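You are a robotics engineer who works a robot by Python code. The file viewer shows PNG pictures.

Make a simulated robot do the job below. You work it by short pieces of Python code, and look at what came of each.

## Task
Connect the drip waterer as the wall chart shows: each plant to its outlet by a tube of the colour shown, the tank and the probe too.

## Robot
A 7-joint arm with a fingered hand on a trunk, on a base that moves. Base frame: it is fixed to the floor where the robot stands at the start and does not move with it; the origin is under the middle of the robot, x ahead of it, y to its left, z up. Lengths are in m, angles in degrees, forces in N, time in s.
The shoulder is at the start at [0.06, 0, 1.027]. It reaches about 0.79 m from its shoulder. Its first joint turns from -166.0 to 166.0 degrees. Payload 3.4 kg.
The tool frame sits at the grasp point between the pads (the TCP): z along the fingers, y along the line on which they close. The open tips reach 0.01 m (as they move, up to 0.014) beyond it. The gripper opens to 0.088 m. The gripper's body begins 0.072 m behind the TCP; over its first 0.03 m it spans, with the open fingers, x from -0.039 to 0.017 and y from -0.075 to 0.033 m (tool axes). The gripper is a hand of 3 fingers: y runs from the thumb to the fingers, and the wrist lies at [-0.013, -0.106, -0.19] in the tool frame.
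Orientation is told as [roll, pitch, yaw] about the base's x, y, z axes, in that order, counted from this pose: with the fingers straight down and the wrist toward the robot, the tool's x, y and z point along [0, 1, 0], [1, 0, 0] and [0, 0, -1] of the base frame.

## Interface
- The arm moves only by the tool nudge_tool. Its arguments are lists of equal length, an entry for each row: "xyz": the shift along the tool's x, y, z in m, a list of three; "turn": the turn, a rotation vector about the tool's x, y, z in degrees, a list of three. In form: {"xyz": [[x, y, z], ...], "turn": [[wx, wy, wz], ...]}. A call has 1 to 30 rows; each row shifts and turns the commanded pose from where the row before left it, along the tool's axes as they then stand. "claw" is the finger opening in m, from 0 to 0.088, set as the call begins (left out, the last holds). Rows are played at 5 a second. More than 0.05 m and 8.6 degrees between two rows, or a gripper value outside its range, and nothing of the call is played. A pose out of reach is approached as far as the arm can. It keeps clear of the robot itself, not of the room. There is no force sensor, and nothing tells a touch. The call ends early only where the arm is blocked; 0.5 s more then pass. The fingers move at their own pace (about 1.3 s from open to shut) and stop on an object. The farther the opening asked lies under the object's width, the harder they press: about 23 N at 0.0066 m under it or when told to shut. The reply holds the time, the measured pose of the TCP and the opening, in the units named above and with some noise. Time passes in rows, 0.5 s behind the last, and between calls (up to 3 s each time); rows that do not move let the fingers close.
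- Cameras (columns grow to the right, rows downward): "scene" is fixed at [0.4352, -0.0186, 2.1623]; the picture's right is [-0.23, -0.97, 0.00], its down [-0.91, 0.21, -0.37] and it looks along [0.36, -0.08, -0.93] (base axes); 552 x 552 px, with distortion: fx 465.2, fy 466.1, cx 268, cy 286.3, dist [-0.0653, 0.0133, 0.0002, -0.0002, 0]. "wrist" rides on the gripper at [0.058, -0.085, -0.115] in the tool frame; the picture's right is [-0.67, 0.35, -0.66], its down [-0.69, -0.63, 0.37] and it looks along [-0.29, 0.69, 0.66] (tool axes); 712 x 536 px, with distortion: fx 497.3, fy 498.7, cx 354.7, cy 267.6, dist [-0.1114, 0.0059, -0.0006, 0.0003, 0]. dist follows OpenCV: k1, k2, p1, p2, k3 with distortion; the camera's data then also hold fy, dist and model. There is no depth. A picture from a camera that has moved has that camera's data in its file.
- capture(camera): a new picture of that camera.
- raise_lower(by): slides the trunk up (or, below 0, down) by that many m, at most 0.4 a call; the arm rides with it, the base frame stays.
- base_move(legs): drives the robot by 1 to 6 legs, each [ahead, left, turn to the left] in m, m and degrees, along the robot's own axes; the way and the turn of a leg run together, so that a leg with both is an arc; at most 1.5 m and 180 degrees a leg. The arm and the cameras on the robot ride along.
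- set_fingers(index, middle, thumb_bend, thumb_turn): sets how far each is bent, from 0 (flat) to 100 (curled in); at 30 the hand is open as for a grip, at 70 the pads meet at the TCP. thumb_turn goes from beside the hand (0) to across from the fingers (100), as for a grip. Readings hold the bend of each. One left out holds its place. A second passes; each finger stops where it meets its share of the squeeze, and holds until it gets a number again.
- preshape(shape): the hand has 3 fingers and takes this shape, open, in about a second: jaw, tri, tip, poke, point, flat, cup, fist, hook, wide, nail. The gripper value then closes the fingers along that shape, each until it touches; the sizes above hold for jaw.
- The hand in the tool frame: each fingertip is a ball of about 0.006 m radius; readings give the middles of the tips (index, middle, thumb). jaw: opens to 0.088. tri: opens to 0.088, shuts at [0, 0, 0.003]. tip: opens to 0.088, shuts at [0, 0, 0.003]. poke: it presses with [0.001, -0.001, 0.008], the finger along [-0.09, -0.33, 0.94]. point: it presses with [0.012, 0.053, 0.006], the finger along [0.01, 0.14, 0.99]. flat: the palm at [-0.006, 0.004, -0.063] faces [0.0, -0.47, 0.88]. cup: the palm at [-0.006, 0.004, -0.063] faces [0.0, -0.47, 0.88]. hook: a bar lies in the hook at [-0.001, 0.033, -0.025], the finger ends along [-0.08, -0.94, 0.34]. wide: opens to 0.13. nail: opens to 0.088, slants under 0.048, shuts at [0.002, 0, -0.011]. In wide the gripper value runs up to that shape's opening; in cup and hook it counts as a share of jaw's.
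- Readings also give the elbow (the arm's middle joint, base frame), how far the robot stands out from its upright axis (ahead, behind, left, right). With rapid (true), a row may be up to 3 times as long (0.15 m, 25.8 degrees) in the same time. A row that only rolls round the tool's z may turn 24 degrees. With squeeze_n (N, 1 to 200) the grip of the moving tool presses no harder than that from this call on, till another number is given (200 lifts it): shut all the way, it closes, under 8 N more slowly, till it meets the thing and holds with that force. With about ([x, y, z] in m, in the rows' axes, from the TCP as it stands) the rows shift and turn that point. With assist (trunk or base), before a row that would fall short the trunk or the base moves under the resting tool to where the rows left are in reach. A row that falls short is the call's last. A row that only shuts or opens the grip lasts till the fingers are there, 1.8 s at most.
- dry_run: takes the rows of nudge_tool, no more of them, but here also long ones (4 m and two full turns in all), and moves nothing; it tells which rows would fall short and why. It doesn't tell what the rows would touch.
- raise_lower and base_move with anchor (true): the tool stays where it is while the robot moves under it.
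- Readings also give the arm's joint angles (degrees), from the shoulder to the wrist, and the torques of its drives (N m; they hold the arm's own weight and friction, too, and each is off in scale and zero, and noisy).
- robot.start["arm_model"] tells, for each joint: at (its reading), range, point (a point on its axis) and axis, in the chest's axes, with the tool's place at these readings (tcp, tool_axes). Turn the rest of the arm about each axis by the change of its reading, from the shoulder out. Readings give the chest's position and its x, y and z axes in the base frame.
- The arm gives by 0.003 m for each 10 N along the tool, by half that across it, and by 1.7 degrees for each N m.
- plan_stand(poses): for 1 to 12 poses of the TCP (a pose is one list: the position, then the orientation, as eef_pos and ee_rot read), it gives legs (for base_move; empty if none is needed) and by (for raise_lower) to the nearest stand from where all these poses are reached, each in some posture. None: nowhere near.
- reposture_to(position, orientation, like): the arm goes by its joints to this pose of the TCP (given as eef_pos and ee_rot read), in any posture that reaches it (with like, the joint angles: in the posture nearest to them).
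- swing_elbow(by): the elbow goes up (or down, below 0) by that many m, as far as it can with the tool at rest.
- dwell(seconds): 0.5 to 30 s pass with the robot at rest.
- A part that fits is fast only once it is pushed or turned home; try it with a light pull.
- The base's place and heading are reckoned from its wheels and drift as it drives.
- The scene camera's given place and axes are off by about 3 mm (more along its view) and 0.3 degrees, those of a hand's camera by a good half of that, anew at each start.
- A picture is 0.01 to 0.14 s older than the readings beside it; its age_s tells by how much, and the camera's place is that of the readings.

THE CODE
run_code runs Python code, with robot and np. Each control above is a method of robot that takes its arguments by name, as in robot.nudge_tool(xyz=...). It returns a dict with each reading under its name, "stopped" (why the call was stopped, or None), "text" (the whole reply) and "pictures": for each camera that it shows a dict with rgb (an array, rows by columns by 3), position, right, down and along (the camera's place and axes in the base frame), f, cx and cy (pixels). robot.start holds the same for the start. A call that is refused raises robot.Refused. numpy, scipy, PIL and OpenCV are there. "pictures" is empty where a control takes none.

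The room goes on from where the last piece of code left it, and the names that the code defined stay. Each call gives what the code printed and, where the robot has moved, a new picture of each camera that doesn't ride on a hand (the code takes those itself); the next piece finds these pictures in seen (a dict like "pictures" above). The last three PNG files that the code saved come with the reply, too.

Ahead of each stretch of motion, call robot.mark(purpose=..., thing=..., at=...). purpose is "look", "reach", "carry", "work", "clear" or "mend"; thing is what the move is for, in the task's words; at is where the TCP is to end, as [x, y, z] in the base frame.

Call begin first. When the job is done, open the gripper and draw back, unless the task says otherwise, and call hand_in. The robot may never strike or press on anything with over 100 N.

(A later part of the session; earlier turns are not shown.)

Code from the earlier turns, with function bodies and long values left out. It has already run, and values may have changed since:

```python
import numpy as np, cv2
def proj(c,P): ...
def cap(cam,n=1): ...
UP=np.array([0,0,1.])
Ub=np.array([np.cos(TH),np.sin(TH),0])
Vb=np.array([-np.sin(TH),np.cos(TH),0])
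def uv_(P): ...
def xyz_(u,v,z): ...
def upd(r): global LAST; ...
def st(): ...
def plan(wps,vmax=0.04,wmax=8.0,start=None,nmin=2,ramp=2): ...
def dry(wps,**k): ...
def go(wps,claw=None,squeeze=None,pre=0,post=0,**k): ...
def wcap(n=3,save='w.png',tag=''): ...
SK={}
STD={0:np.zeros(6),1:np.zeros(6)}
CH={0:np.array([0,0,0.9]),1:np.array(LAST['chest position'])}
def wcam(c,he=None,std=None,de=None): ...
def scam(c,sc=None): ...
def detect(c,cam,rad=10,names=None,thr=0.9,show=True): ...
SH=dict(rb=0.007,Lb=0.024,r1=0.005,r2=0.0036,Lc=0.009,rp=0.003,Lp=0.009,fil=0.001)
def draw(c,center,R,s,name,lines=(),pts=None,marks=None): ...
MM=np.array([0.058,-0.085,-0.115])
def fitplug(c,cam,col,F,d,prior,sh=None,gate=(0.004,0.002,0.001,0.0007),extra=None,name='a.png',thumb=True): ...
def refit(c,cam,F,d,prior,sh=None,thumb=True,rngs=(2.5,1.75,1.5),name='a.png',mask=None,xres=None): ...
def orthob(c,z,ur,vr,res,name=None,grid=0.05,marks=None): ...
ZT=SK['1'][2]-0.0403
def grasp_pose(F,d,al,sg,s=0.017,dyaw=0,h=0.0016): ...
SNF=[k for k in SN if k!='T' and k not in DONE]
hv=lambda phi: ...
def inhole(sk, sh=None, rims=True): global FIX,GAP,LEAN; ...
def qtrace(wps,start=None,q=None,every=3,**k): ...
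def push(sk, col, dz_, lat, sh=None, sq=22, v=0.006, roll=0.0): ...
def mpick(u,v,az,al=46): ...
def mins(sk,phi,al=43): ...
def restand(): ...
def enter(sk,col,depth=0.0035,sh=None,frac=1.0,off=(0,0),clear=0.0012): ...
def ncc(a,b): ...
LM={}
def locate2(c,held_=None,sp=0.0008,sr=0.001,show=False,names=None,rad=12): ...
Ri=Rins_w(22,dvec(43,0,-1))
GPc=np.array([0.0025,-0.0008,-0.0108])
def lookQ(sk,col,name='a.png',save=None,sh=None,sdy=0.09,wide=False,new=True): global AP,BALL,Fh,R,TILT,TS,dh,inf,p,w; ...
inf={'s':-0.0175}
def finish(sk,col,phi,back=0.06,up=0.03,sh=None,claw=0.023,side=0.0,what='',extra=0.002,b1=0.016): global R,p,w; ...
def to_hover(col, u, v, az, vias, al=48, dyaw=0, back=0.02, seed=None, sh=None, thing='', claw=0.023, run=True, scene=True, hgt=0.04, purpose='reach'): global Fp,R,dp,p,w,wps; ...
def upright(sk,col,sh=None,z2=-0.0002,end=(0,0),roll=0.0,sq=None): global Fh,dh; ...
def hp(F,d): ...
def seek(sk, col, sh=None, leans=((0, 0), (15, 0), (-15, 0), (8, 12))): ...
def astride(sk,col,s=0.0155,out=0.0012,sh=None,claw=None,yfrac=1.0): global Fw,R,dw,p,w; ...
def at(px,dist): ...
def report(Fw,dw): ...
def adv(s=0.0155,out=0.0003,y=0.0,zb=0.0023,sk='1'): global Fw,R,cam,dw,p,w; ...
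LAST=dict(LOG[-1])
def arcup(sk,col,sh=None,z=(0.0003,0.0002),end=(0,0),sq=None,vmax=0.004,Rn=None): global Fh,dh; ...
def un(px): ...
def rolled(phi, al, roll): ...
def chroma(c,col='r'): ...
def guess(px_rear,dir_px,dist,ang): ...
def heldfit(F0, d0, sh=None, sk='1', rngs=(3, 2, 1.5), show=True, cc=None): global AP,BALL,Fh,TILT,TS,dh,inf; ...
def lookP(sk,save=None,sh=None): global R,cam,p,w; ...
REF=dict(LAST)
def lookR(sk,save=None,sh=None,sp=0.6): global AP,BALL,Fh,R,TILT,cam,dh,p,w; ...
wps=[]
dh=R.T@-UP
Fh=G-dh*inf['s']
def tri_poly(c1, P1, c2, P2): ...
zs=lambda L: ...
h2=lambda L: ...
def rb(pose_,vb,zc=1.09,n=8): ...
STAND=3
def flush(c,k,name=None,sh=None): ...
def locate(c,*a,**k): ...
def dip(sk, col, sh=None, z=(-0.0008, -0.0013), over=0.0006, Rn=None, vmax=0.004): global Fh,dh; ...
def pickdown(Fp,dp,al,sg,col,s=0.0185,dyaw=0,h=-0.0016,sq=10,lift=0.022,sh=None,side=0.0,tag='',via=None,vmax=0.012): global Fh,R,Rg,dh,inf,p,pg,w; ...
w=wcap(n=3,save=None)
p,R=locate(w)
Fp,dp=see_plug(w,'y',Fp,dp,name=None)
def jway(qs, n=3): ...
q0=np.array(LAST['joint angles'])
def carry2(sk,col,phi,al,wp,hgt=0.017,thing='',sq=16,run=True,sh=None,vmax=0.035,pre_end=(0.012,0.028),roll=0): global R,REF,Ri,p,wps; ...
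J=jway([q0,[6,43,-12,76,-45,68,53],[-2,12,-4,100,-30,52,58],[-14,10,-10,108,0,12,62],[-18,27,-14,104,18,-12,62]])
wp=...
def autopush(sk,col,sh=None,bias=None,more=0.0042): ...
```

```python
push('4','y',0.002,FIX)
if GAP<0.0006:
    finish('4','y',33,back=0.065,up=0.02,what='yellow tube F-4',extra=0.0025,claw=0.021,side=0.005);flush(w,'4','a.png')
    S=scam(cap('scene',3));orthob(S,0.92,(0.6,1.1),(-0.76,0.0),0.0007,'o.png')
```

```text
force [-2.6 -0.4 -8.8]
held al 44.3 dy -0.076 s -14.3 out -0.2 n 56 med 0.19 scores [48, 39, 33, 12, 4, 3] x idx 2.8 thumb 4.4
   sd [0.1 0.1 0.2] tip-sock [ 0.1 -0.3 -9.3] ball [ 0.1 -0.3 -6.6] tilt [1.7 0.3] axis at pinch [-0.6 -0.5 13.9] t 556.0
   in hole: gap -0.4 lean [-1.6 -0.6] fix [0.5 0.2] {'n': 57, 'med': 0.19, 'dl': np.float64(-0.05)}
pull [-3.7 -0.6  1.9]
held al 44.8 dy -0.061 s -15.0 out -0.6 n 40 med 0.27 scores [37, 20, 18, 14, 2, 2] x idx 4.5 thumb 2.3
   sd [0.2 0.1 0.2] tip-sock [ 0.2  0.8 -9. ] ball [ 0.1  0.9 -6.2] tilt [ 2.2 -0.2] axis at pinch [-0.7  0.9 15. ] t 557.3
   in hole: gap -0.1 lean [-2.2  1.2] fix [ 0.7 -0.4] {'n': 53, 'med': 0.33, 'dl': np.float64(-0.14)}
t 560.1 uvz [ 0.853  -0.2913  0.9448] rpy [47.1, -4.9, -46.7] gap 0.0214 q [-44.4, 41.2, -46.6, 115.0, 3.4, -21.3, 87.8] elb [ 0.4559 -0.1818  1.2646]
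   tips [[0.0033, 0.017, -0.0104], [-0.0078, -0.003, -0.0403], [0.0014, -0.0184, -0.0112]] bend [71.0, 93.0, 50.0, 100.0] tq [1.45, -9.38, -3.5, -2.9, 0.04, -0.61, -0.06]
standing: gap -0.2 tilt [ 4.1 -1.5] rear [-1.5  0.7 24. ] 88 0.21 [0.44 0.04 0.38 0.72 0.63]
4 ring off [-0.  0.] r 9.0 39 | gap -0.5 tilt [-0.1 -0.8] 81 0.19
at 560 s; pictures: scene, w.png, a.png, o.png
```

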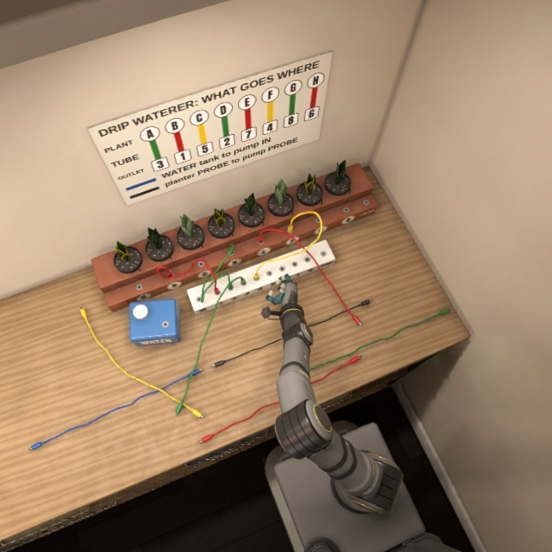

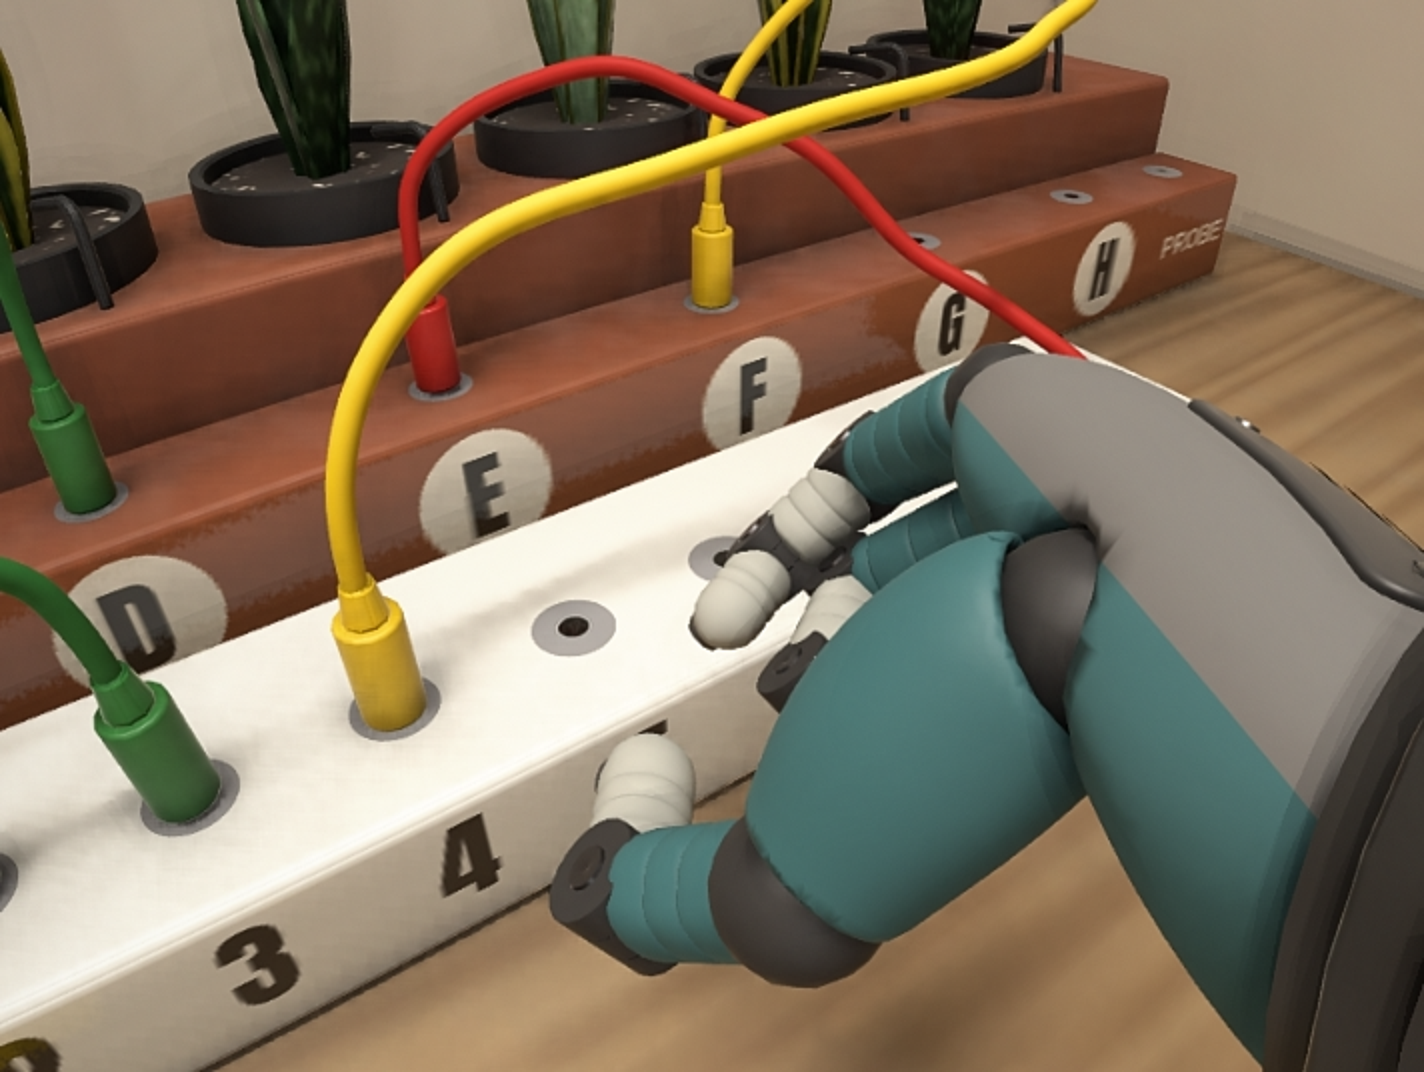

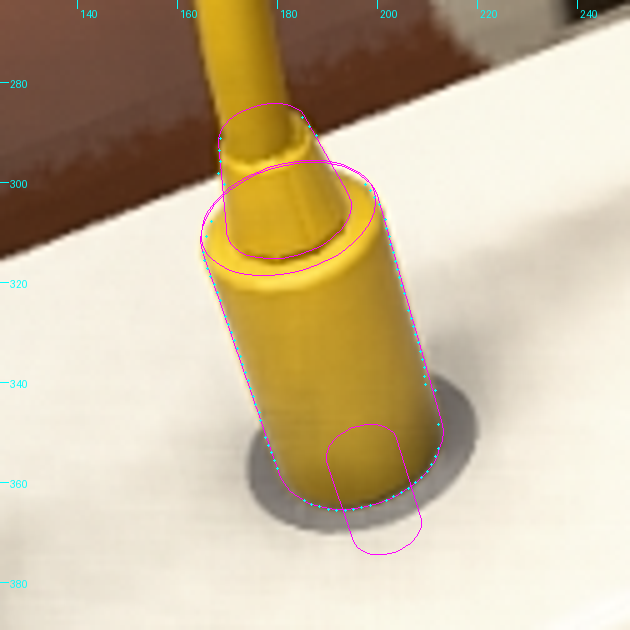

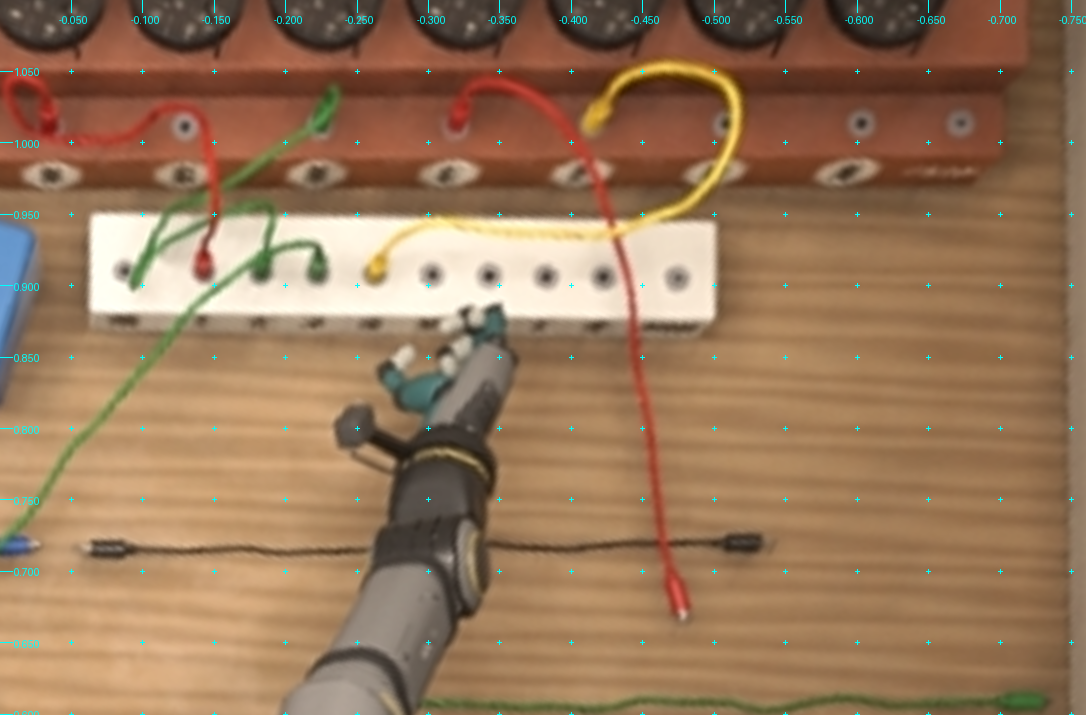

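```python
SK.keys();print(uv_(SK['T']),uv_(SK['IN']))
for vb in (-0.05,-0.12,-0.18):
    print('base',vb)
    for nm,ps in (('Y1 near',mpick(0.62,0.027,-145,48)),('drag end',mpick(0.58,-0.50,-105,48)),('5 35',mins('5',35,35)),('Y1 far',mpick(0.655,-0.075,120,48)),('C 5',mins('C',5,45)),('C 25',mins('C',25,45)),('G1 L',mpick(0.648,0.066,135,48)),('A 30',mins('A',30,45)),('b R',mpick(0.727,-0.004,-90,48)),('IN -5',mins('IN',-5,40)),('b L',mpick(0.70,0.24,110,48)),('T 10',mins('T',10,40))):
        print('  ',nm,rb(ps,vb,n=6))
draw(S,np.array([185,405]),30,14,'a.png')
```

```text
[0.8637 0.0189 0.955 ] [ 0.9105 -0.0875  0.9201]
base -0.05
   Y1 near [(35, [-51, 50, -21, 95, -25, 80, 83])]
   drag end [(32, [57, 38, 2, 114, 8, -30, -67])]
   5 35 [(52, [61, 66, 46, 77, -25, -5, 43])]
   Y1 far [(5, [4, 63, -9, 66, 10, 110, 119])]
   C 5 [(40, [-13, 72, -30, 43, -27, 33, 132])]
   C 25 [(54, [-4, 63, -17, 57, -33, 11, 114])]
   G1 L [(4, [-10, 64, 1, 63, 9, 110, 128])]
   A 30 [(47, [-25, 68, -25, 50, -29, 21, 124])]
   b R [(32, [-5, 41, 26, 115, -98, 68, 85])]
   IN -5 [(38, [-50, 76, -66, 82, 12, 24, 134])]
   b L []
   T 10 [(41, [-70, 64, -68, 100, 6, 15, 131])]
base -0.12
   Y1 near [(25, [-56, 57, -22, 81, -18, 89, 82])]
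   drag end [(19, [14, 38, -35, 128, 4, -34, -38])]
   5 35 [(58, [43, 52, 26, 89, -23, -17, 62])]
   Y1 far [(7, [-2, 61, -6, 69, 15, 108, 126])]
   C 5 [(35, [-18, 75, -29, 37, -28, 41, 136])]
   C 25 [(53, [-17, 64, -26, 57, -26, 14, 119])]
   G1 L [(2, [-16, 69, 6, 54, 13, 113, 137])]
   A 30 [(30, [-22, 75, -3, 33, -52, 37, 131])]
   b R [(42, [-17, 46, 25, 104, -90, 72, 81])]
   IN -5 [(36, [-57, 81, -71, 75, 17, 34, 136])]
   b L []
   T 10 [(37, [-74, 69, -69, 91, 8, 26, 135])]
base -0.18
   Y1 near [(15, [-59, 65, -23, 65, -13, 99, 81])]
   drag end [(9, [59, 29, 20, 137, -152, 47, 100])]
   5 35 [(51, [21, 46, 5, 95, -17, -24, 75])]
   Y1 far [(8, [-8, 61, -4, 68, 20, 107, 133])]
   C 5 [(13, [-15, 84, -1, 16, -54, 57, 137])]
   C 25 [(47, [-23, 67, -29, 54, -27, 20, 124])]
   G1 L []
   A 30 []
   b R [(54, [-57, 50, -17, 93, -57, 57, 70])]
   IN -5 [(28, [-58, 82, -69, 66, 12, 44, 143])]
   b L []
   T 10 [(34, [-75, 74, -70, 80, 10, 36, 138])]
at 560 s; pictures: a.png
```

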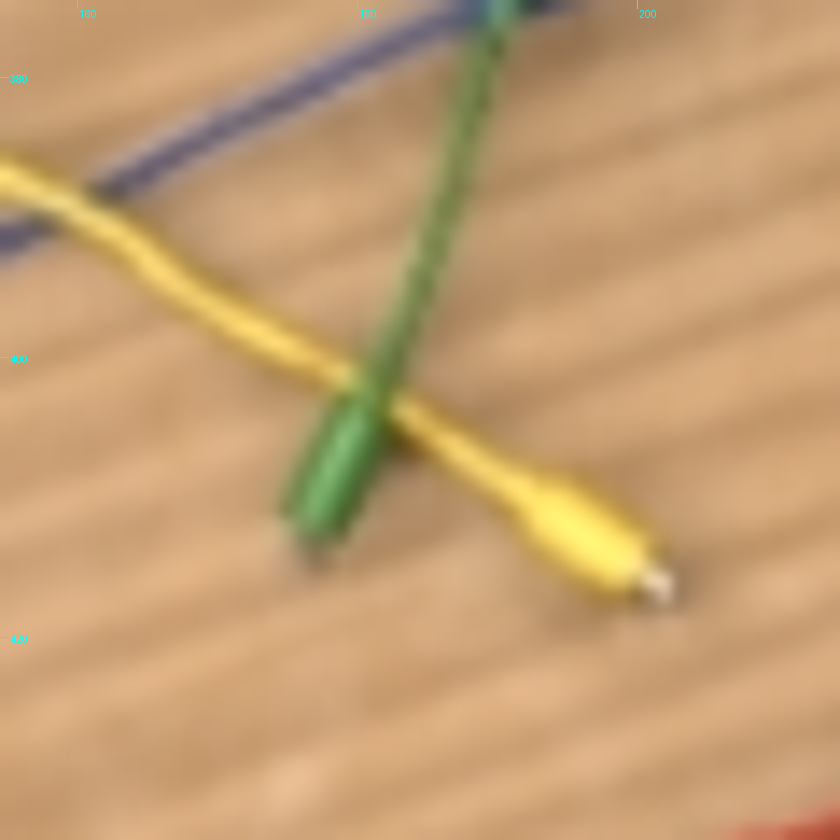

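```python
import types
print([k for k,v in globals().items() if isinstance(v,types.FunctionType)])
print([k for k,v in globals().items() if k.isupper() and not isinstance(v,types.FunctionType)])
S2=scam(cap('scene',3));draw(S2,np.array([285,310]),40,12,'a.png')
```

```text
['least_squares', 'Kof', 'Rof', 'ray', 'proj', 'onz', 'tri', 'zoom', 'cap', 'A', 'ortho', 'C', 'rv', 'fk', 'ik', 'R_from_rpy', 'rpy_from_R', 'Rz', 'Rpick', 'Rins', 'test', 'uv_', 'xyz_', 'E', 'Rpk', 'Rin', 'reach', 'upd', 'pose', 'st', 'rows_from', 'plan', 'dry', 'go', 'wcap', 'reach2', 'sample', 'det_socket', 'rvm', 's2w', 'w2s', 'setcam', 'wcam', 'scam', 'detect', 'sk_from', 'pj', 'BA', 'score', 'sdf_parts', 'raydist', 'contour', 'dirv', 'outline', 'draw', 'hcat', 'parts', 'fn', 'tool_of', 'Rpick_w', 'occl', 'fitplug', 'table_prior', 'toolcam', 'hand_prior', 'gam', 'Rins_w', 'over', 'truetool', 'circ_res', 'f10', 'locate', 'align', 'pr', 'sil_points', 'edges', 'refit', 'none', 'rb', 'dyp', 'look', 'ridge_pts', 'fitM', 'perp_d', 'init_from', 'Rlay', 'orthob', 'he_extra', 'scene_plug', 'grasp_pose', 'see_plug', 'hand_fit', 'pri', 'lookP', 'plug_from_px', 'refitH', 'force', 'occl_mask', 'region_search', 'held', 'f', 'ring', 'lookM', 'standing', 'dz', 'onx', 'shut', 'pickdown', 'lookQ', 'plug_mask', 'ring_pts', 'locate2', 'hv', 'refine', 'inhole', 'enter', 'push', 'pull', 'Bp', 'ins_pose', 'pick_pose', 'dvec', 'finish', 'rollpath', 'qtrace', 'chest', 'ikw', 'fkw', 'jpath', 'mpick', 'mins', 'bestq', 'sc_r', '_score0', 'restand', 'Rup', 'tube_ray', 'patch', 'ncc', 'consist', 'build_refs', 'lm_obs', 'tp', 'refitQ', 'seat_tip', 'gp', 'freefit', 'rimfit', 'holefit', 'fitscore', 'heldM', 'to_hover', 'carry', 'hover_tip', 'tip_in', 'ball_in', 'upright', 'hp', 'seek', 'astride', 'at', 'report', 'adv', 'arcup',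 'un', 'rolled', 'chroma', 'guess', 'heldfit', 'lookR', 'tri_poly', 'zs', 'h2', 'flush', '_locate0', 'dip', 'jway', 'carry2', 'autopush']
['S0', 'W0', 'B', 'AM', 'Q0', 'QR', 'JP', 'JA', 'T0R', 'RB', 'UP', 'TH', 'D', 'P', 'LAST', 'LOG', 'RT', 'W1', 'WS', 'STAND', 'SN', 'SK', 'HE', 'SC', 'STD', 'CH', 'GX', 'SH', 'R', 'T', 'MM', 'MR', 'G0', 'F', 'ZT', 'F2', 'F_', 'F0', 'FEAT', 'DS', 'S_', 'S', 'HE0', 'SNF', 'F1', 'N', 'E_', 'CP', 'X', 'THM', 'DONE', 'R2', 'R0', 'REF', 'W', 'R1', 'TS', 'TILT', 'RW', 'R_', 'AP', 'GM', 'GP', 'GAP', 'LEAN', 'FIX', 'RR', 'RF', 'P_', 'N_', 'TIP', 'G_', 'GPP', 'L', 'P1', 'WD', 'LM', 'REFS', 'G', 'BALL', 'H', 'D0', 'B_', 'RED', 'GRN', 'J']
at 560 s; pictures: a.png
```

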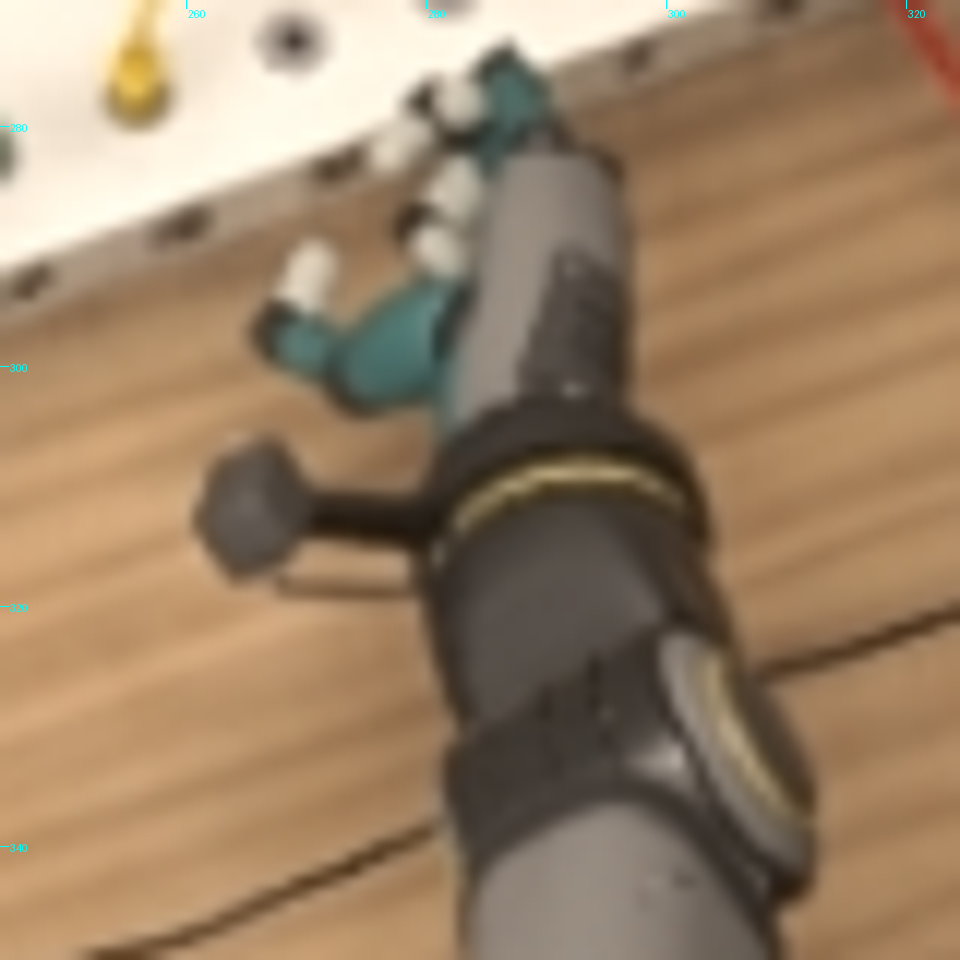

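```python
def chain(pts,n=5):
    out=[]
    for a,b in zip(pts[:-1],pts[1:]):
        out+=[np.array(a)*(1-t)+np.array(b)*t for t in np.linspace(0,1,n)]
    return out
ax=np.array([0.03,0.5,0.865]);ax/=np.linalg.norm(ax);W_=np.array([-0.013,-0.106,-0.19]);e1=np.array([1.,0,0]);e1-=ax*(e1@ax);e2=np.cross(ax,e1)
HM=np.array(chain([[0.002,-0.015,-0.011,.006],[0.002,-0.034,-0.016,.0075],[0,-0.040,-0.040,.011],[-0.004,-0.030,-0.062,.015],[-0.006,-0.035,-0.09,.016]])
 +chain([[0.003,0.014,-0.0105,.006],[0.003,0.024,-0.017,.007],[0.005,0.036,-0.030,.008],[0.008,0.022,-0.062,.011]])
 +chain([[-0.008,-0.003,-0.043,.006],[-0.008,0.006,-0.027,.007],[-0.011,0.026,-0.030,.008],[-0.013,0.020,-0.062,.011]])
 +chain([[-0.011,0.012,-0.068,.013],[-0.011,-0.045,-0.10,.014]])+chain([[0.005,0.012,-0.068,.013],[0.003,-0.045,-0.10,.014]])
 +[np.r_[W_+ax*t+(e1*np.cos(a)+e2*np.sin(a))*0.025,0.006] for t in (0.098,0.085,0.07,0.05) for a in np.linspace(0,6.28,16,endpoint=False)]+[np.r_[W_,0.042],np.r_[W_+ax*0.03,0.034]]
 +[np.r_[MM,0.014]]+chain([np.r_[MM+[0,0,-0.008],0.005],np.r_[W_+ax*0.08+[0.028,0,0],0.005]]))
circ=lambda c,P,r:proj(c,P)+np.c_[np.cos(np.linspace(0,6.28,16)),np.sin(np.linspace(0,6.28,16))]*r*c['f']/np.linalg.norm(P-c['position']) if 'f' in c else None
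draw(S2,np.array([285,310]),40,12,'a.png',[circ(S2,p+R@m[:3],m[3]) for m in HM])
TK=np.array([(0.956,0.09),(0.923,-0.024),(0.824,0.0),(0.862,0.119)])
def tankclear(P_,R_):
    X=np.array([uv_(P_+R_@m[:3]) for m in HM]);E2=np.roll(TK,-1,0)-TK;N2=np.c_[-E2[:,1],E2[:,0]];N2/=np.linalg.norm(N2,axis=1)[:,None]
    if (TK.mean(0)-TK[0])@N2[0]>0: N2=-N2
    d=((X[:,None,:2]-TK[None])*N2[None]).sum(2).max(1);dz_=X[:,2]-0.955
    db=np.where((d>0)&(dz_>0),np.hypot(d,dz_),np.maximum(d,dz_))-HM[:,3]
    d=np.hypot(X[:,0]-0.916,X[:,1]-0.071)-0.021;dz_=X[:,2]-0.972;dc=np.where((d>0)&(dz_>0),np.hypot(d,dz_),np.maximum(d,dz_))-HM[:,3]
    return db.min(),dc.min()
def homepose(sk,phi,al,s=0.015,roll=0): Ri=rolled(phi,al,roll);return SK[sk]+UP*s-Ri@GPc,Ri
for phi in (0,10,20,30,40,50):
    print(phi,[tuple((np.array(tankclear(*homepose('A',phi,al)))*1e3).round().astype(int).tolist()) for al in (35,40,45,50)])
```

```text
0 [(0, -9), (4, -3), (9, 4), (13, 10)]
10 [(0, -9), (3, -3), (7, 3), (11, 10)]
20 [(-1, -9), (3, -4), (6, 2), (9, 7)]
30 [(-1, -7), (2, -3), (5, 2), (7, 7)]
40 [(0, -4), (2, -1), (4, 6), (6, 9)]
50 [(1, 5), (2, 6), (4, 10), (6, 13)]
at 560 s; pictures: a.png
```

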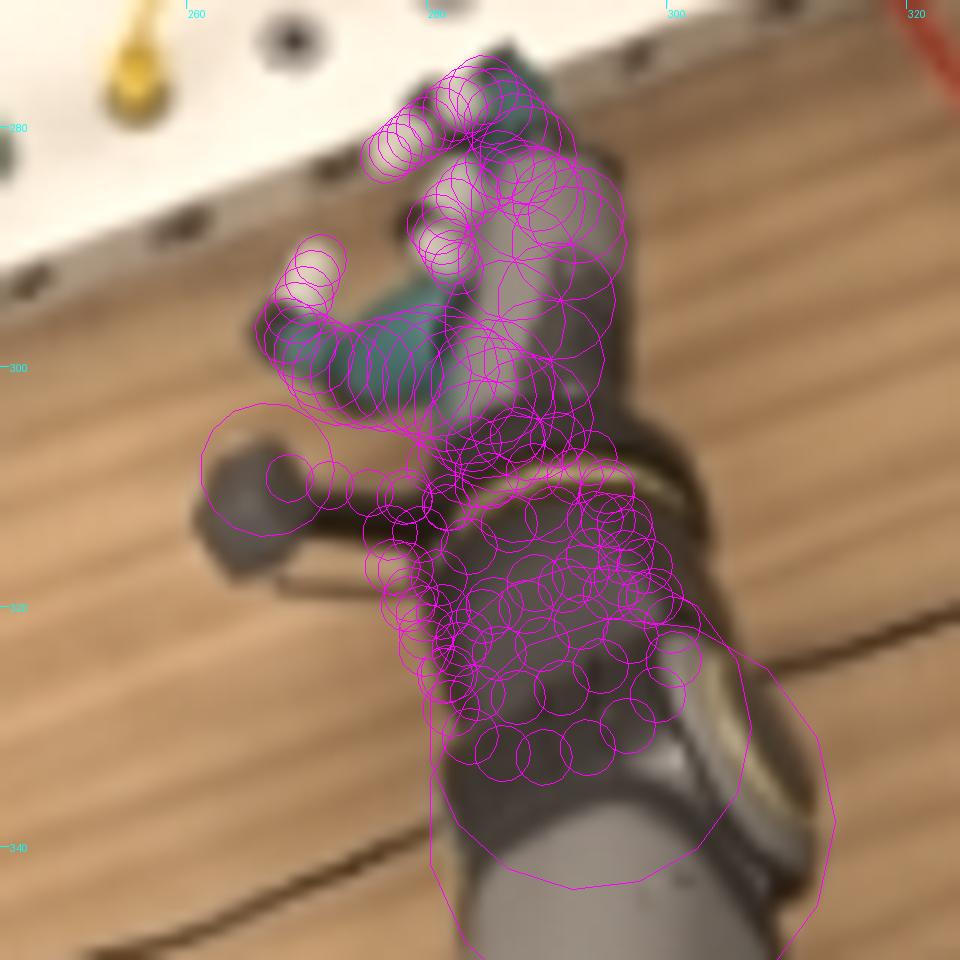

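```python
ax=np.array([0.02,0.61,0.79]);ax/=np.linalg.norm(ax);e1=np.array([1.,0,0]);e1-=ax*(e1@ax);e2=np.cross(ax,e1)
HM=np.array(chain([[0.002,-0.015,-0.011,.006],[0.002,-0.035,-0.016,.0075],[0,-0.039,-0.038,.010],[-0.004,-0.028,-0.058,.014],[-0.006,-0.033,-0.09,.016]])
 +chain([[0.003,0.014,-0.0105,.006],[0.003,0.024,-0.017,.007],[0.005,0.038,-0.029,.008],[0.008,0.026,-0.062,.011]])
 +chain([[-0.008,-0.003,-0.043,.006],[-0.008,0.006,-0.027,.007],[-0.011,0.026,-0.030,.008],[-0.013,0.024,-0.062,.011]])
 +chain([[-0.011,0.018,-0.068,.013],[-0.011,-0.03,-0.11,.015]])+chain([[0.005,0.018,-0.068,.013],[0.003,-0.03,-0.11,.015]])+chain([[-0.011,0.0,-0.065,.013],[-0.011,-0.05,-0.098,.014]])
 +[np.r_[W_+ax*t+(e1*np.cos(a)+e2*np.sin(a))*0.028,0.006] for t in (0.094,0.083,0.07,0.05) for a in np.linspace(0,6.28,20,endpoint=False)]+[np.r_[W_,0.042],np.r_[W_+ax*0.03,0.034]]
 +[np.r_[MM+[0,-0.005,-0.006],0.014]]+chain([np.r_[MM+[0,-0.004,-0.008],0.005],np.r_[W_+ax*0.085+[0.03,0,0],0.005]]))
draw(S2,np.array([285,310]),40,8,'a.png',[circ(S2,p+R@m[:3],m[3]) for m in HM])
for phi in (0,10,20,30,40,50):
    print(phi,[tuple((np.array(tankclear(*homepose('A',phi,al)))*1e3).round().astype(int).tolist()) for al in (35,40,45,50)],'roll-8',[tuple((np.array(tankclear(*homepose('A',phi,al,roll=-8)))*1e3).round().astype(int).tolist()) for al in (40,45)])
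```

```text
0 [(-1, -7), (4, -1), (9, 4), (13, 9)] roll-8 [(4, 0), (9, 5)]
10 [(0, -11), (4, -5), (8, 2), (12, 8)] roll-8 [(7, -1), (12, 5)]
20 [(0, -10), (4, -4), (7, 2), (10, 8)] roll-8 [(8, 1), (12, 6)]
30 [(0, -6), (4, -1), (6, 3), (9, 8)] roll-8 [(8, 4), (11, 9)]
40 [(2, -1), (4, 4), (6, 7), (7, 11)] roll-8 [(8, 11), (10, 14)]
50 [(3, 10), (4, 12), (6, 14), (7, 16)] roll-8 [(9, 18), (11, 19)]
at 560 s; pictures: a.png
```

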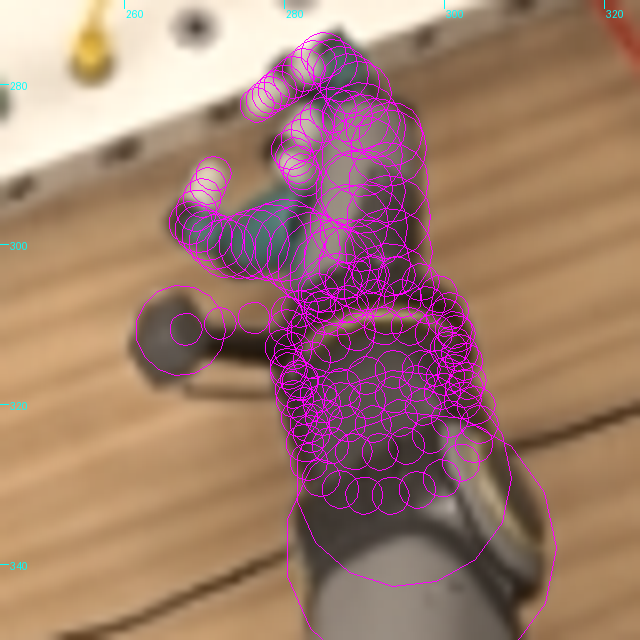

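```python
def stepclear(P_,R_):
    X=np.array([uv_(P_+R_@m[:3]) for m in HM]);d=1.030-X[:,0];dz_=X[:,2]-0.963
    return (np.where((d>0)&(dz_>0),np.hypot(d,dz_),np.maximum(d,dz_))-HM[:,3]).min()
print([(phi,round(stepclear(*homepose('A',phi,46))*1e3)) for phi in (0,20,30,35,40,45)])
def newstand(dv,thing,at):
    global STAND,w,p,R
    robot.mark(purpose='reach',thing=thing,at=list(map(float,at)))
    old=w;r=upd(robot.base_move(legs=[[dv[0],dv[1],dv[2]]],anchor=True));st();print(LAST['robot x, y, heading'],uv_(LAST['chest position']))
    prev=STAND;STAND=max(STD)+1;STD[STAND]=np.zeros(6);CH[STAND]=np.array(LAST['chest position']);w=wcap()
    import io,contextlib
    with contextlib.redirect_stdout(io.StringIO()): detect(w,wcam(w),30,SNF)
    print({k:np.round(v-proj(wcam(w),SK[k]),1).tolist() for k,v in w['obs'].items()})
newstand((0.004,0.24,0),'green tube for A',xyz_(0.648,0.066,0.89))
```

```text
[(0, 17), (20, 12), (30, 6), (35, 2), (40, -1), (45, -4)]
t 565.4 uvz [ 0.8546 -0.2945  0.9456] rpy [46.9, -4.9, -46.6] gap 0.0214 q [5.2, 44.2, -32.2, 99.4, -46.0, -34.1, 110.0] elb [ 0.5107 -0.0975  1.2515]
   tips [[0.0033, 0.017, -0.0104], [-0.0078, -0.003, -0.0403], [0.0014, -0.0184, -0.0112]] bend [71.0, 93.0, 50.0, 100.0] tq [1.57, -10.92, -2.75, -4.11, 0.29, -0.44, -0.03]
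[0.2522, -0.0131, 9.1] [ 0.248  -0.0577  1.0859]
{'H': [7.0, 1.3], '5': [11.3, 2.1]}
at 565 s; pictures: scene, w.png
```

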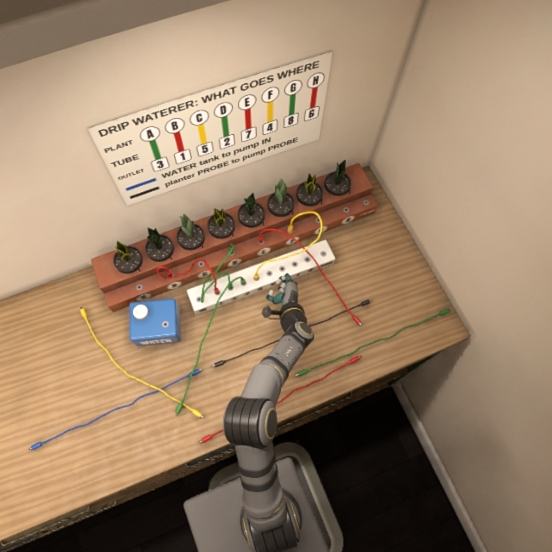

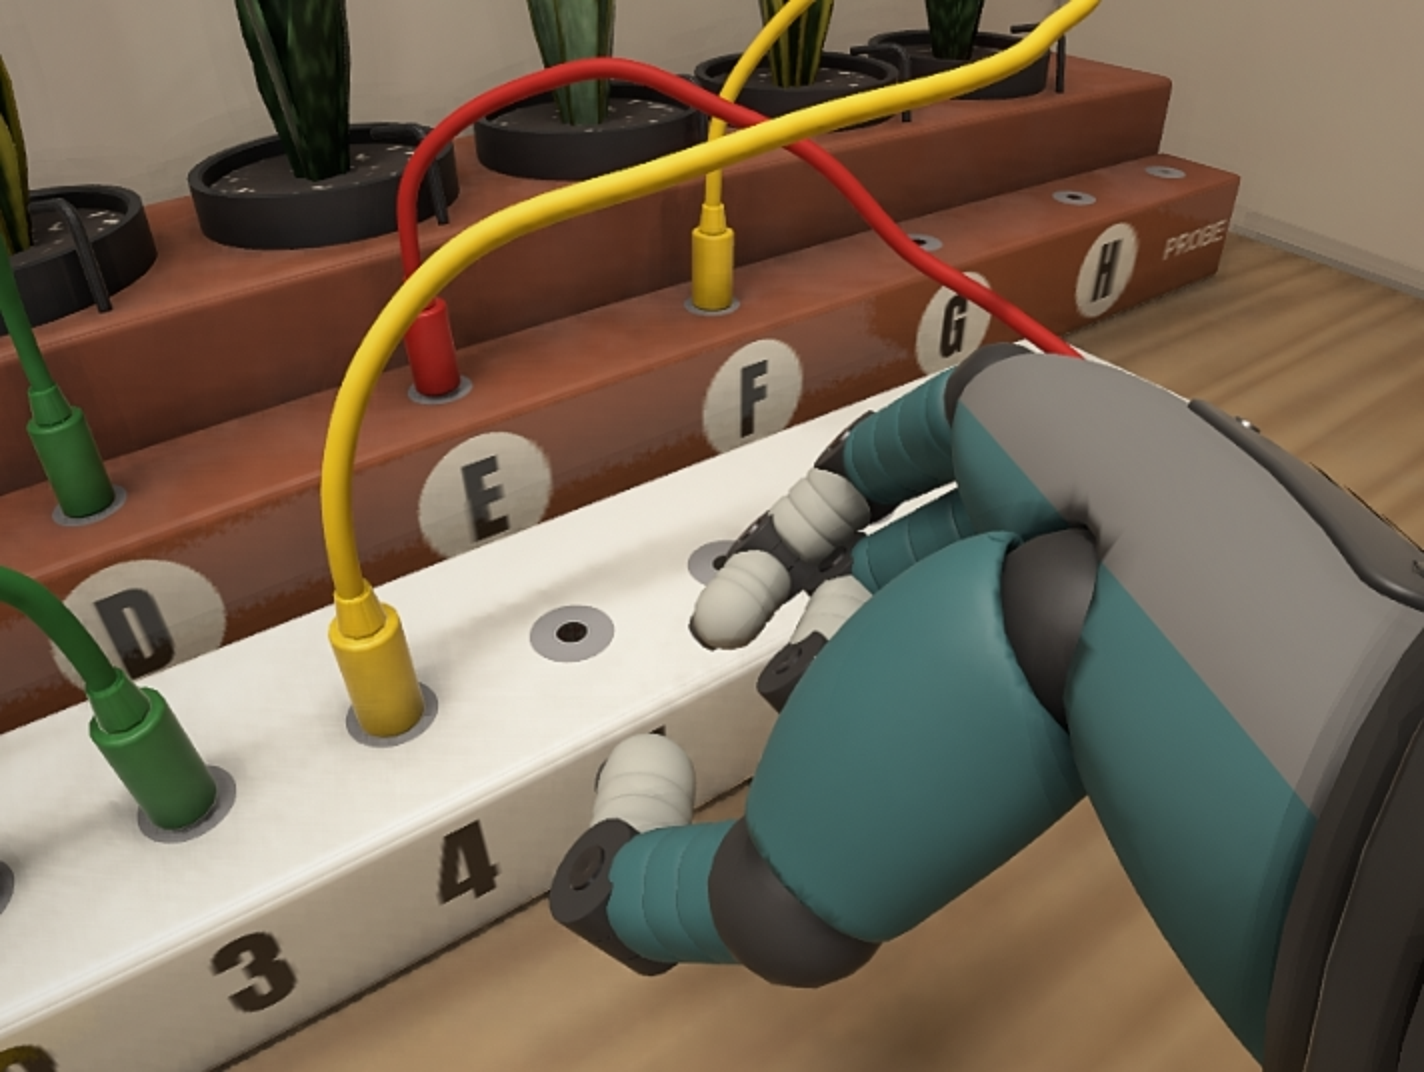

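```python
restand();p,R=locate2(w);print(list(w['obs']),list(w.get('rings',{})),w['sd']*1e3,w['de']*1e3)
for k in ('3','4','D','E','F'): flush(w,k)
print(SNF, list(LM))
```

```text
stand 4 [ 2.39  1.74  0.1  -0.05 -0.09  3.29] n 1 max res 0.3
['H', '5'] ['3', '4', '5', '6', '7'] [0.2094 0.1721 0.2306] [ 0.0849  0.0046  0.4382  0.2616  0.0156 -0.2418]
3 ring off [-0. -0.] r 8.9 39 | gap -0.5 tilt [ 0.1 -0.2] 27 0.2
4 ring off [-0. -0.] r 9.0 39 | gap -0.4 tilt [-0.2 -0.8] 77 0.21
D ring off [-0.3 -0.1] r 9.0 40 | gap 0.3 tilt [0.1 0.4] 89 0.15
E ring off [-0.3 -0. ] r 9.0 30 | gap -0.2 tilt [-0.3 -0.5] 63 0.26
F ring off [ 2.6 -1.2] r 9.6 31 | gap -1.4 tilt [0.8 1.1] 99 0.1
['A', 'C', 'G', 'H', 'PR', 'IN', '5', '6', '7', '8', 'pr'] ['Al', 'As0', 'As1', 'As2', 'As3', 'Bl', 'Bs0', 'Bs1', 'Bs2', 'Bs3', 'Cl', 'Cs0', 'Cs1', 'Cs2', 'Cs3', 'Dl', 'Ds0', 'Ds1', 'Ds2', 'Ds3', 'El', 'Es0', 'Es1', 'Es2', 'Es3', 'Fl', 'Fs0', 'Fs1', 'Fs2', 'Fs3', 'Gl', 'Gs0', 'Gs1', 'Gs2', 'Gs3', 'Hl', 'Hs0', 'Hs1', 'Hs2', 'Hs3']
at 565 s; pictures: none, as the robot has not moved
```

```python
S=scam(cap('scene',3))
to_hover('g',0.648,0.066,135,[(0.78,-0.22,0.965,0.2),(0.69,-0.07,0.955,0.6)],al=45,dyaw=-10,back=0.01,hgt=0.035,seed=[-10,64,1,63,9,110,128],thing='green tube for A',run=False)
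orthob(S,0.886,(0.52,1.05),(-0.2,0.5),0.0007,'o.png')
```

```text
plug [0.6512 0.0664 0.8862] az 136
15 4 [-10  57  -1  67  15 110 135]
16 4 [-11  57  -2  67  15 110 135]
18 4 [-12  57  -4  67  17 111 134]
19 4 [-13  57  -5  67  17 111 133]
18 rows: every row is in reach
fingertips at the last pose, as now bent (base frame): [[0.63, 0.152, 0.92], [0.654, 0.157, 0.946], [0.655, 0.177, 0.92]]
0 [ 0.845 -0.282  0.949] [  2  41 -33 104 -44 -31 109] 0.0 cam [ 0.761 -0.226  1.065]
3 [ 0.776 -0.215  0.965] [-32  25 -53 123 -16  -5 101] 0.0 cam [ 0.733 -0.15   1.098]
6 [ 0.726 -0.143  0.962] [-58  23 -66 122  -7  28 112] 0.1 cam [ 0.735 -0.096  1.109]
9 [ 0.692 -0.075  0.956] [-57  27 -60 112   5  57 120] 0.0 cam [ 0.747 -0.061  1.099]
12 [ 0.671 -0.014  0.944] [-45  39 -48  95  18  84 117] 0.0 cam [ 0.775 -0.029  1.057]
15 [0.658 0.042 0.923] [-34  54 -38  76  29 108 118] 0.0 cam [0.793 0.002 0.987]
17 [0.657 0.063 0.914] [-27  61 -31  67  32 115 122] 2.8 cam [0.798 0.014 0.954]
at 565 s; pictures: scene, o.png
```

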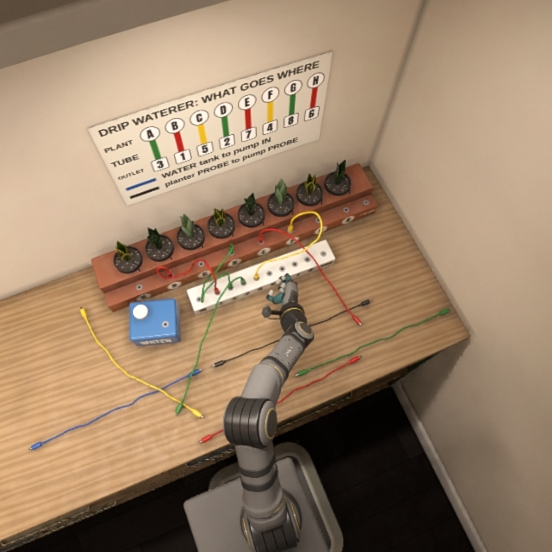

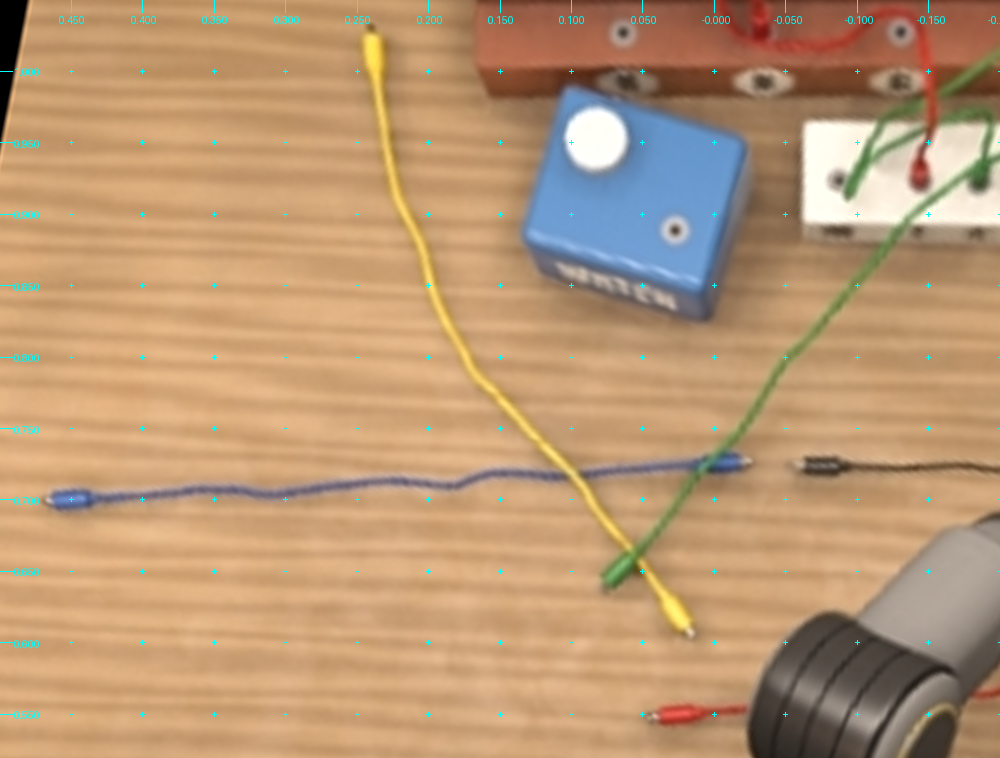

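```python
TK=np.array([(0.956,0.09),(0.923,-0.024),(0.826,0.003),(0.862,0.119)])
pg,Rg=grasp_pose(Fp,dp,43,-1,s=0.017,h=0.0,dyaw=-15);print('pick',tankclear(pg,Rg),'hover',tankclear(pg+UP*0.035-dp*0.006,Rg),uv_(pg+Rg@MM))
to_hover('g',0.648,0.066,135,[(0.78,-0.22,0.965,0.2),(0.685,-0.07,0.955,0.6)],al=43,dyaw=-15,back=0.006,hgt=0.035,seed=[-10,64,1,63,9,110,128],thing='green tube for A',run=False)
print(min(tankclear(pp,RR)[0] for pp,RR in plan(wps,start=(p,R))[2]))
```

```text
pick (np.float64(0.02129696446365638), np.float64(0.07425685981582911)) hover (np.float64(0.017057994087665063), np.float64(0.09273360602152608)) [0.7849 0.0112 0.9239]
plug [0.6512 0.0664 0.8862] az 136
24 7 [-11  54  -4  71  19 107 138]
24 7 [-12  54  -4  71  19 107 138]
27 7 [-13  54  -6  71  20 108 137]
28 7 [-14  54  -8  71  21 108 136]
19 rows: every row is in reach
fingertips at the last pose, as now bent (base frame): [[0.626, 0.156, 0.92], [0.65, 0.159, 0.947], [0.652, 0.178, 0.92]]
0 [ 0.846 -0.283  0.949] [  2  41 -33 104 -44 -31 109] 0.0 cam [ 0.761 -0.227  1.065]
3 [ 0.78  -0.221  0.965] [-30  26 -51 123 -16  -8 101] 0.0 cam [ 0.732 -0.156  1.097]
6 [ 0.729 -0.153  0.963] [-59  24 -69 124  -6  23 111] 0.1 cam [ 0.729 -0.106  1.109]
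9 [ 0.692 -0.088  0.957] [-63  25 -65 117   4  50 121] 0.0 cam [ 0.735 -0.071  1.104]
12 [ 0.672 -0.028  0.948] [-51  34 -54 102  17  76 120] 0.0 cam [ 0.76  -0.043  1.074]
15 [0.658 0.028 0.93 ] [-39  48 -43  85  29  99 120] 0.0 cam [ 0.781 -0.015  1.014]
18 [0.655 0.066 0.913] [-31  60 -36  71  37 114 124] 0.0 cam [0.79  0.006 0.958]
0.01594046149267609
at 565 s; pictures: scene
```

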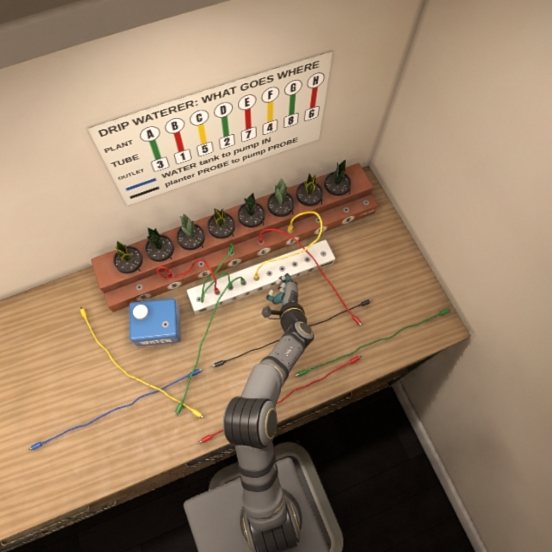

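```python
to_hover('g',0.648,0.066,135,[(0.78,-0.22,0.965,0.2),(0.685,-0.07,0.955,0.6)],al=43,dyaw=-15,back=0.006,hgt=0.035,seed=[-10,64,1,63,9,110,128],thing='green tube for A')
w=wcap(n=3,save='w.png');p,R=locate(w);cam=wcam(w,de=w['de'])
pri=lambda F,d:np.array([(F[2]-ZT-0.0064)/0.0007])
F1,d1,_=fitplug(w,cam,'g',Fp,dp,pri,gate=(0.006,0.004,0.002,0.001),name=None);Fp,dp,i1=refit(w,cam,F1,d1,pri,rngs=(2.5,1.5));print(uv_(Fp),'az %.1f el %.1f'%(np.degrees(np.arctan2(dp@Vb,dp@Ub)),np.degrees(dp[2])),i1['n'],i1['med'],i1['sd'])
```

```text
plug [0.6512 0.0664 0.8862] az 136
24 7 [-11  54  -4  71  19 107 138]
24 7 [-12  54  -4  71  19 107 138]
27 7 [-13  54  -6  71  20 108 137]
28 7 [-14  54  -8  71  21 108 136]
19 rows: every row is in reach
fingertips at the last pose, as now bent (base frame): [[0.626, 0.156, 0.92], [0.65, 0.159, 0.947], [0.652, 0.178, 0.92]]
t 569.7 uvz [0.6521 0.0653 0.9111] rpy [-42.8, 0.0, -139.1] gap 0.0229 q [-30.2, 59.1, -34.5, 71.9, 36.0, 113.3, 124.6] elb [0.5246 0.0433 1.1937]
   tips [[0.0016, 0.0177, -0.0114], [-0.0078, -0.003, -0.0403], [0.0014, -0.0184, -0.0112]] bend [71.0, 93.0, 50.0, 100.0] tq [1.64, -11.77, -2.72, -3.36, 0.06, 0.75, 0.01]
seen [0.6458 0.0659 0.8861] az 124.4 el -0.7 moved [-3.5  1.1 -0.3] h 6.3 49 0.3
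[0.6414 0.0745 0.8861] az 134.5 el -10.6 74 0.13 [0.82 0.19 0.39 0.37 0.6 ]
at 570 s; pictures: scene, w.png, a.png
```

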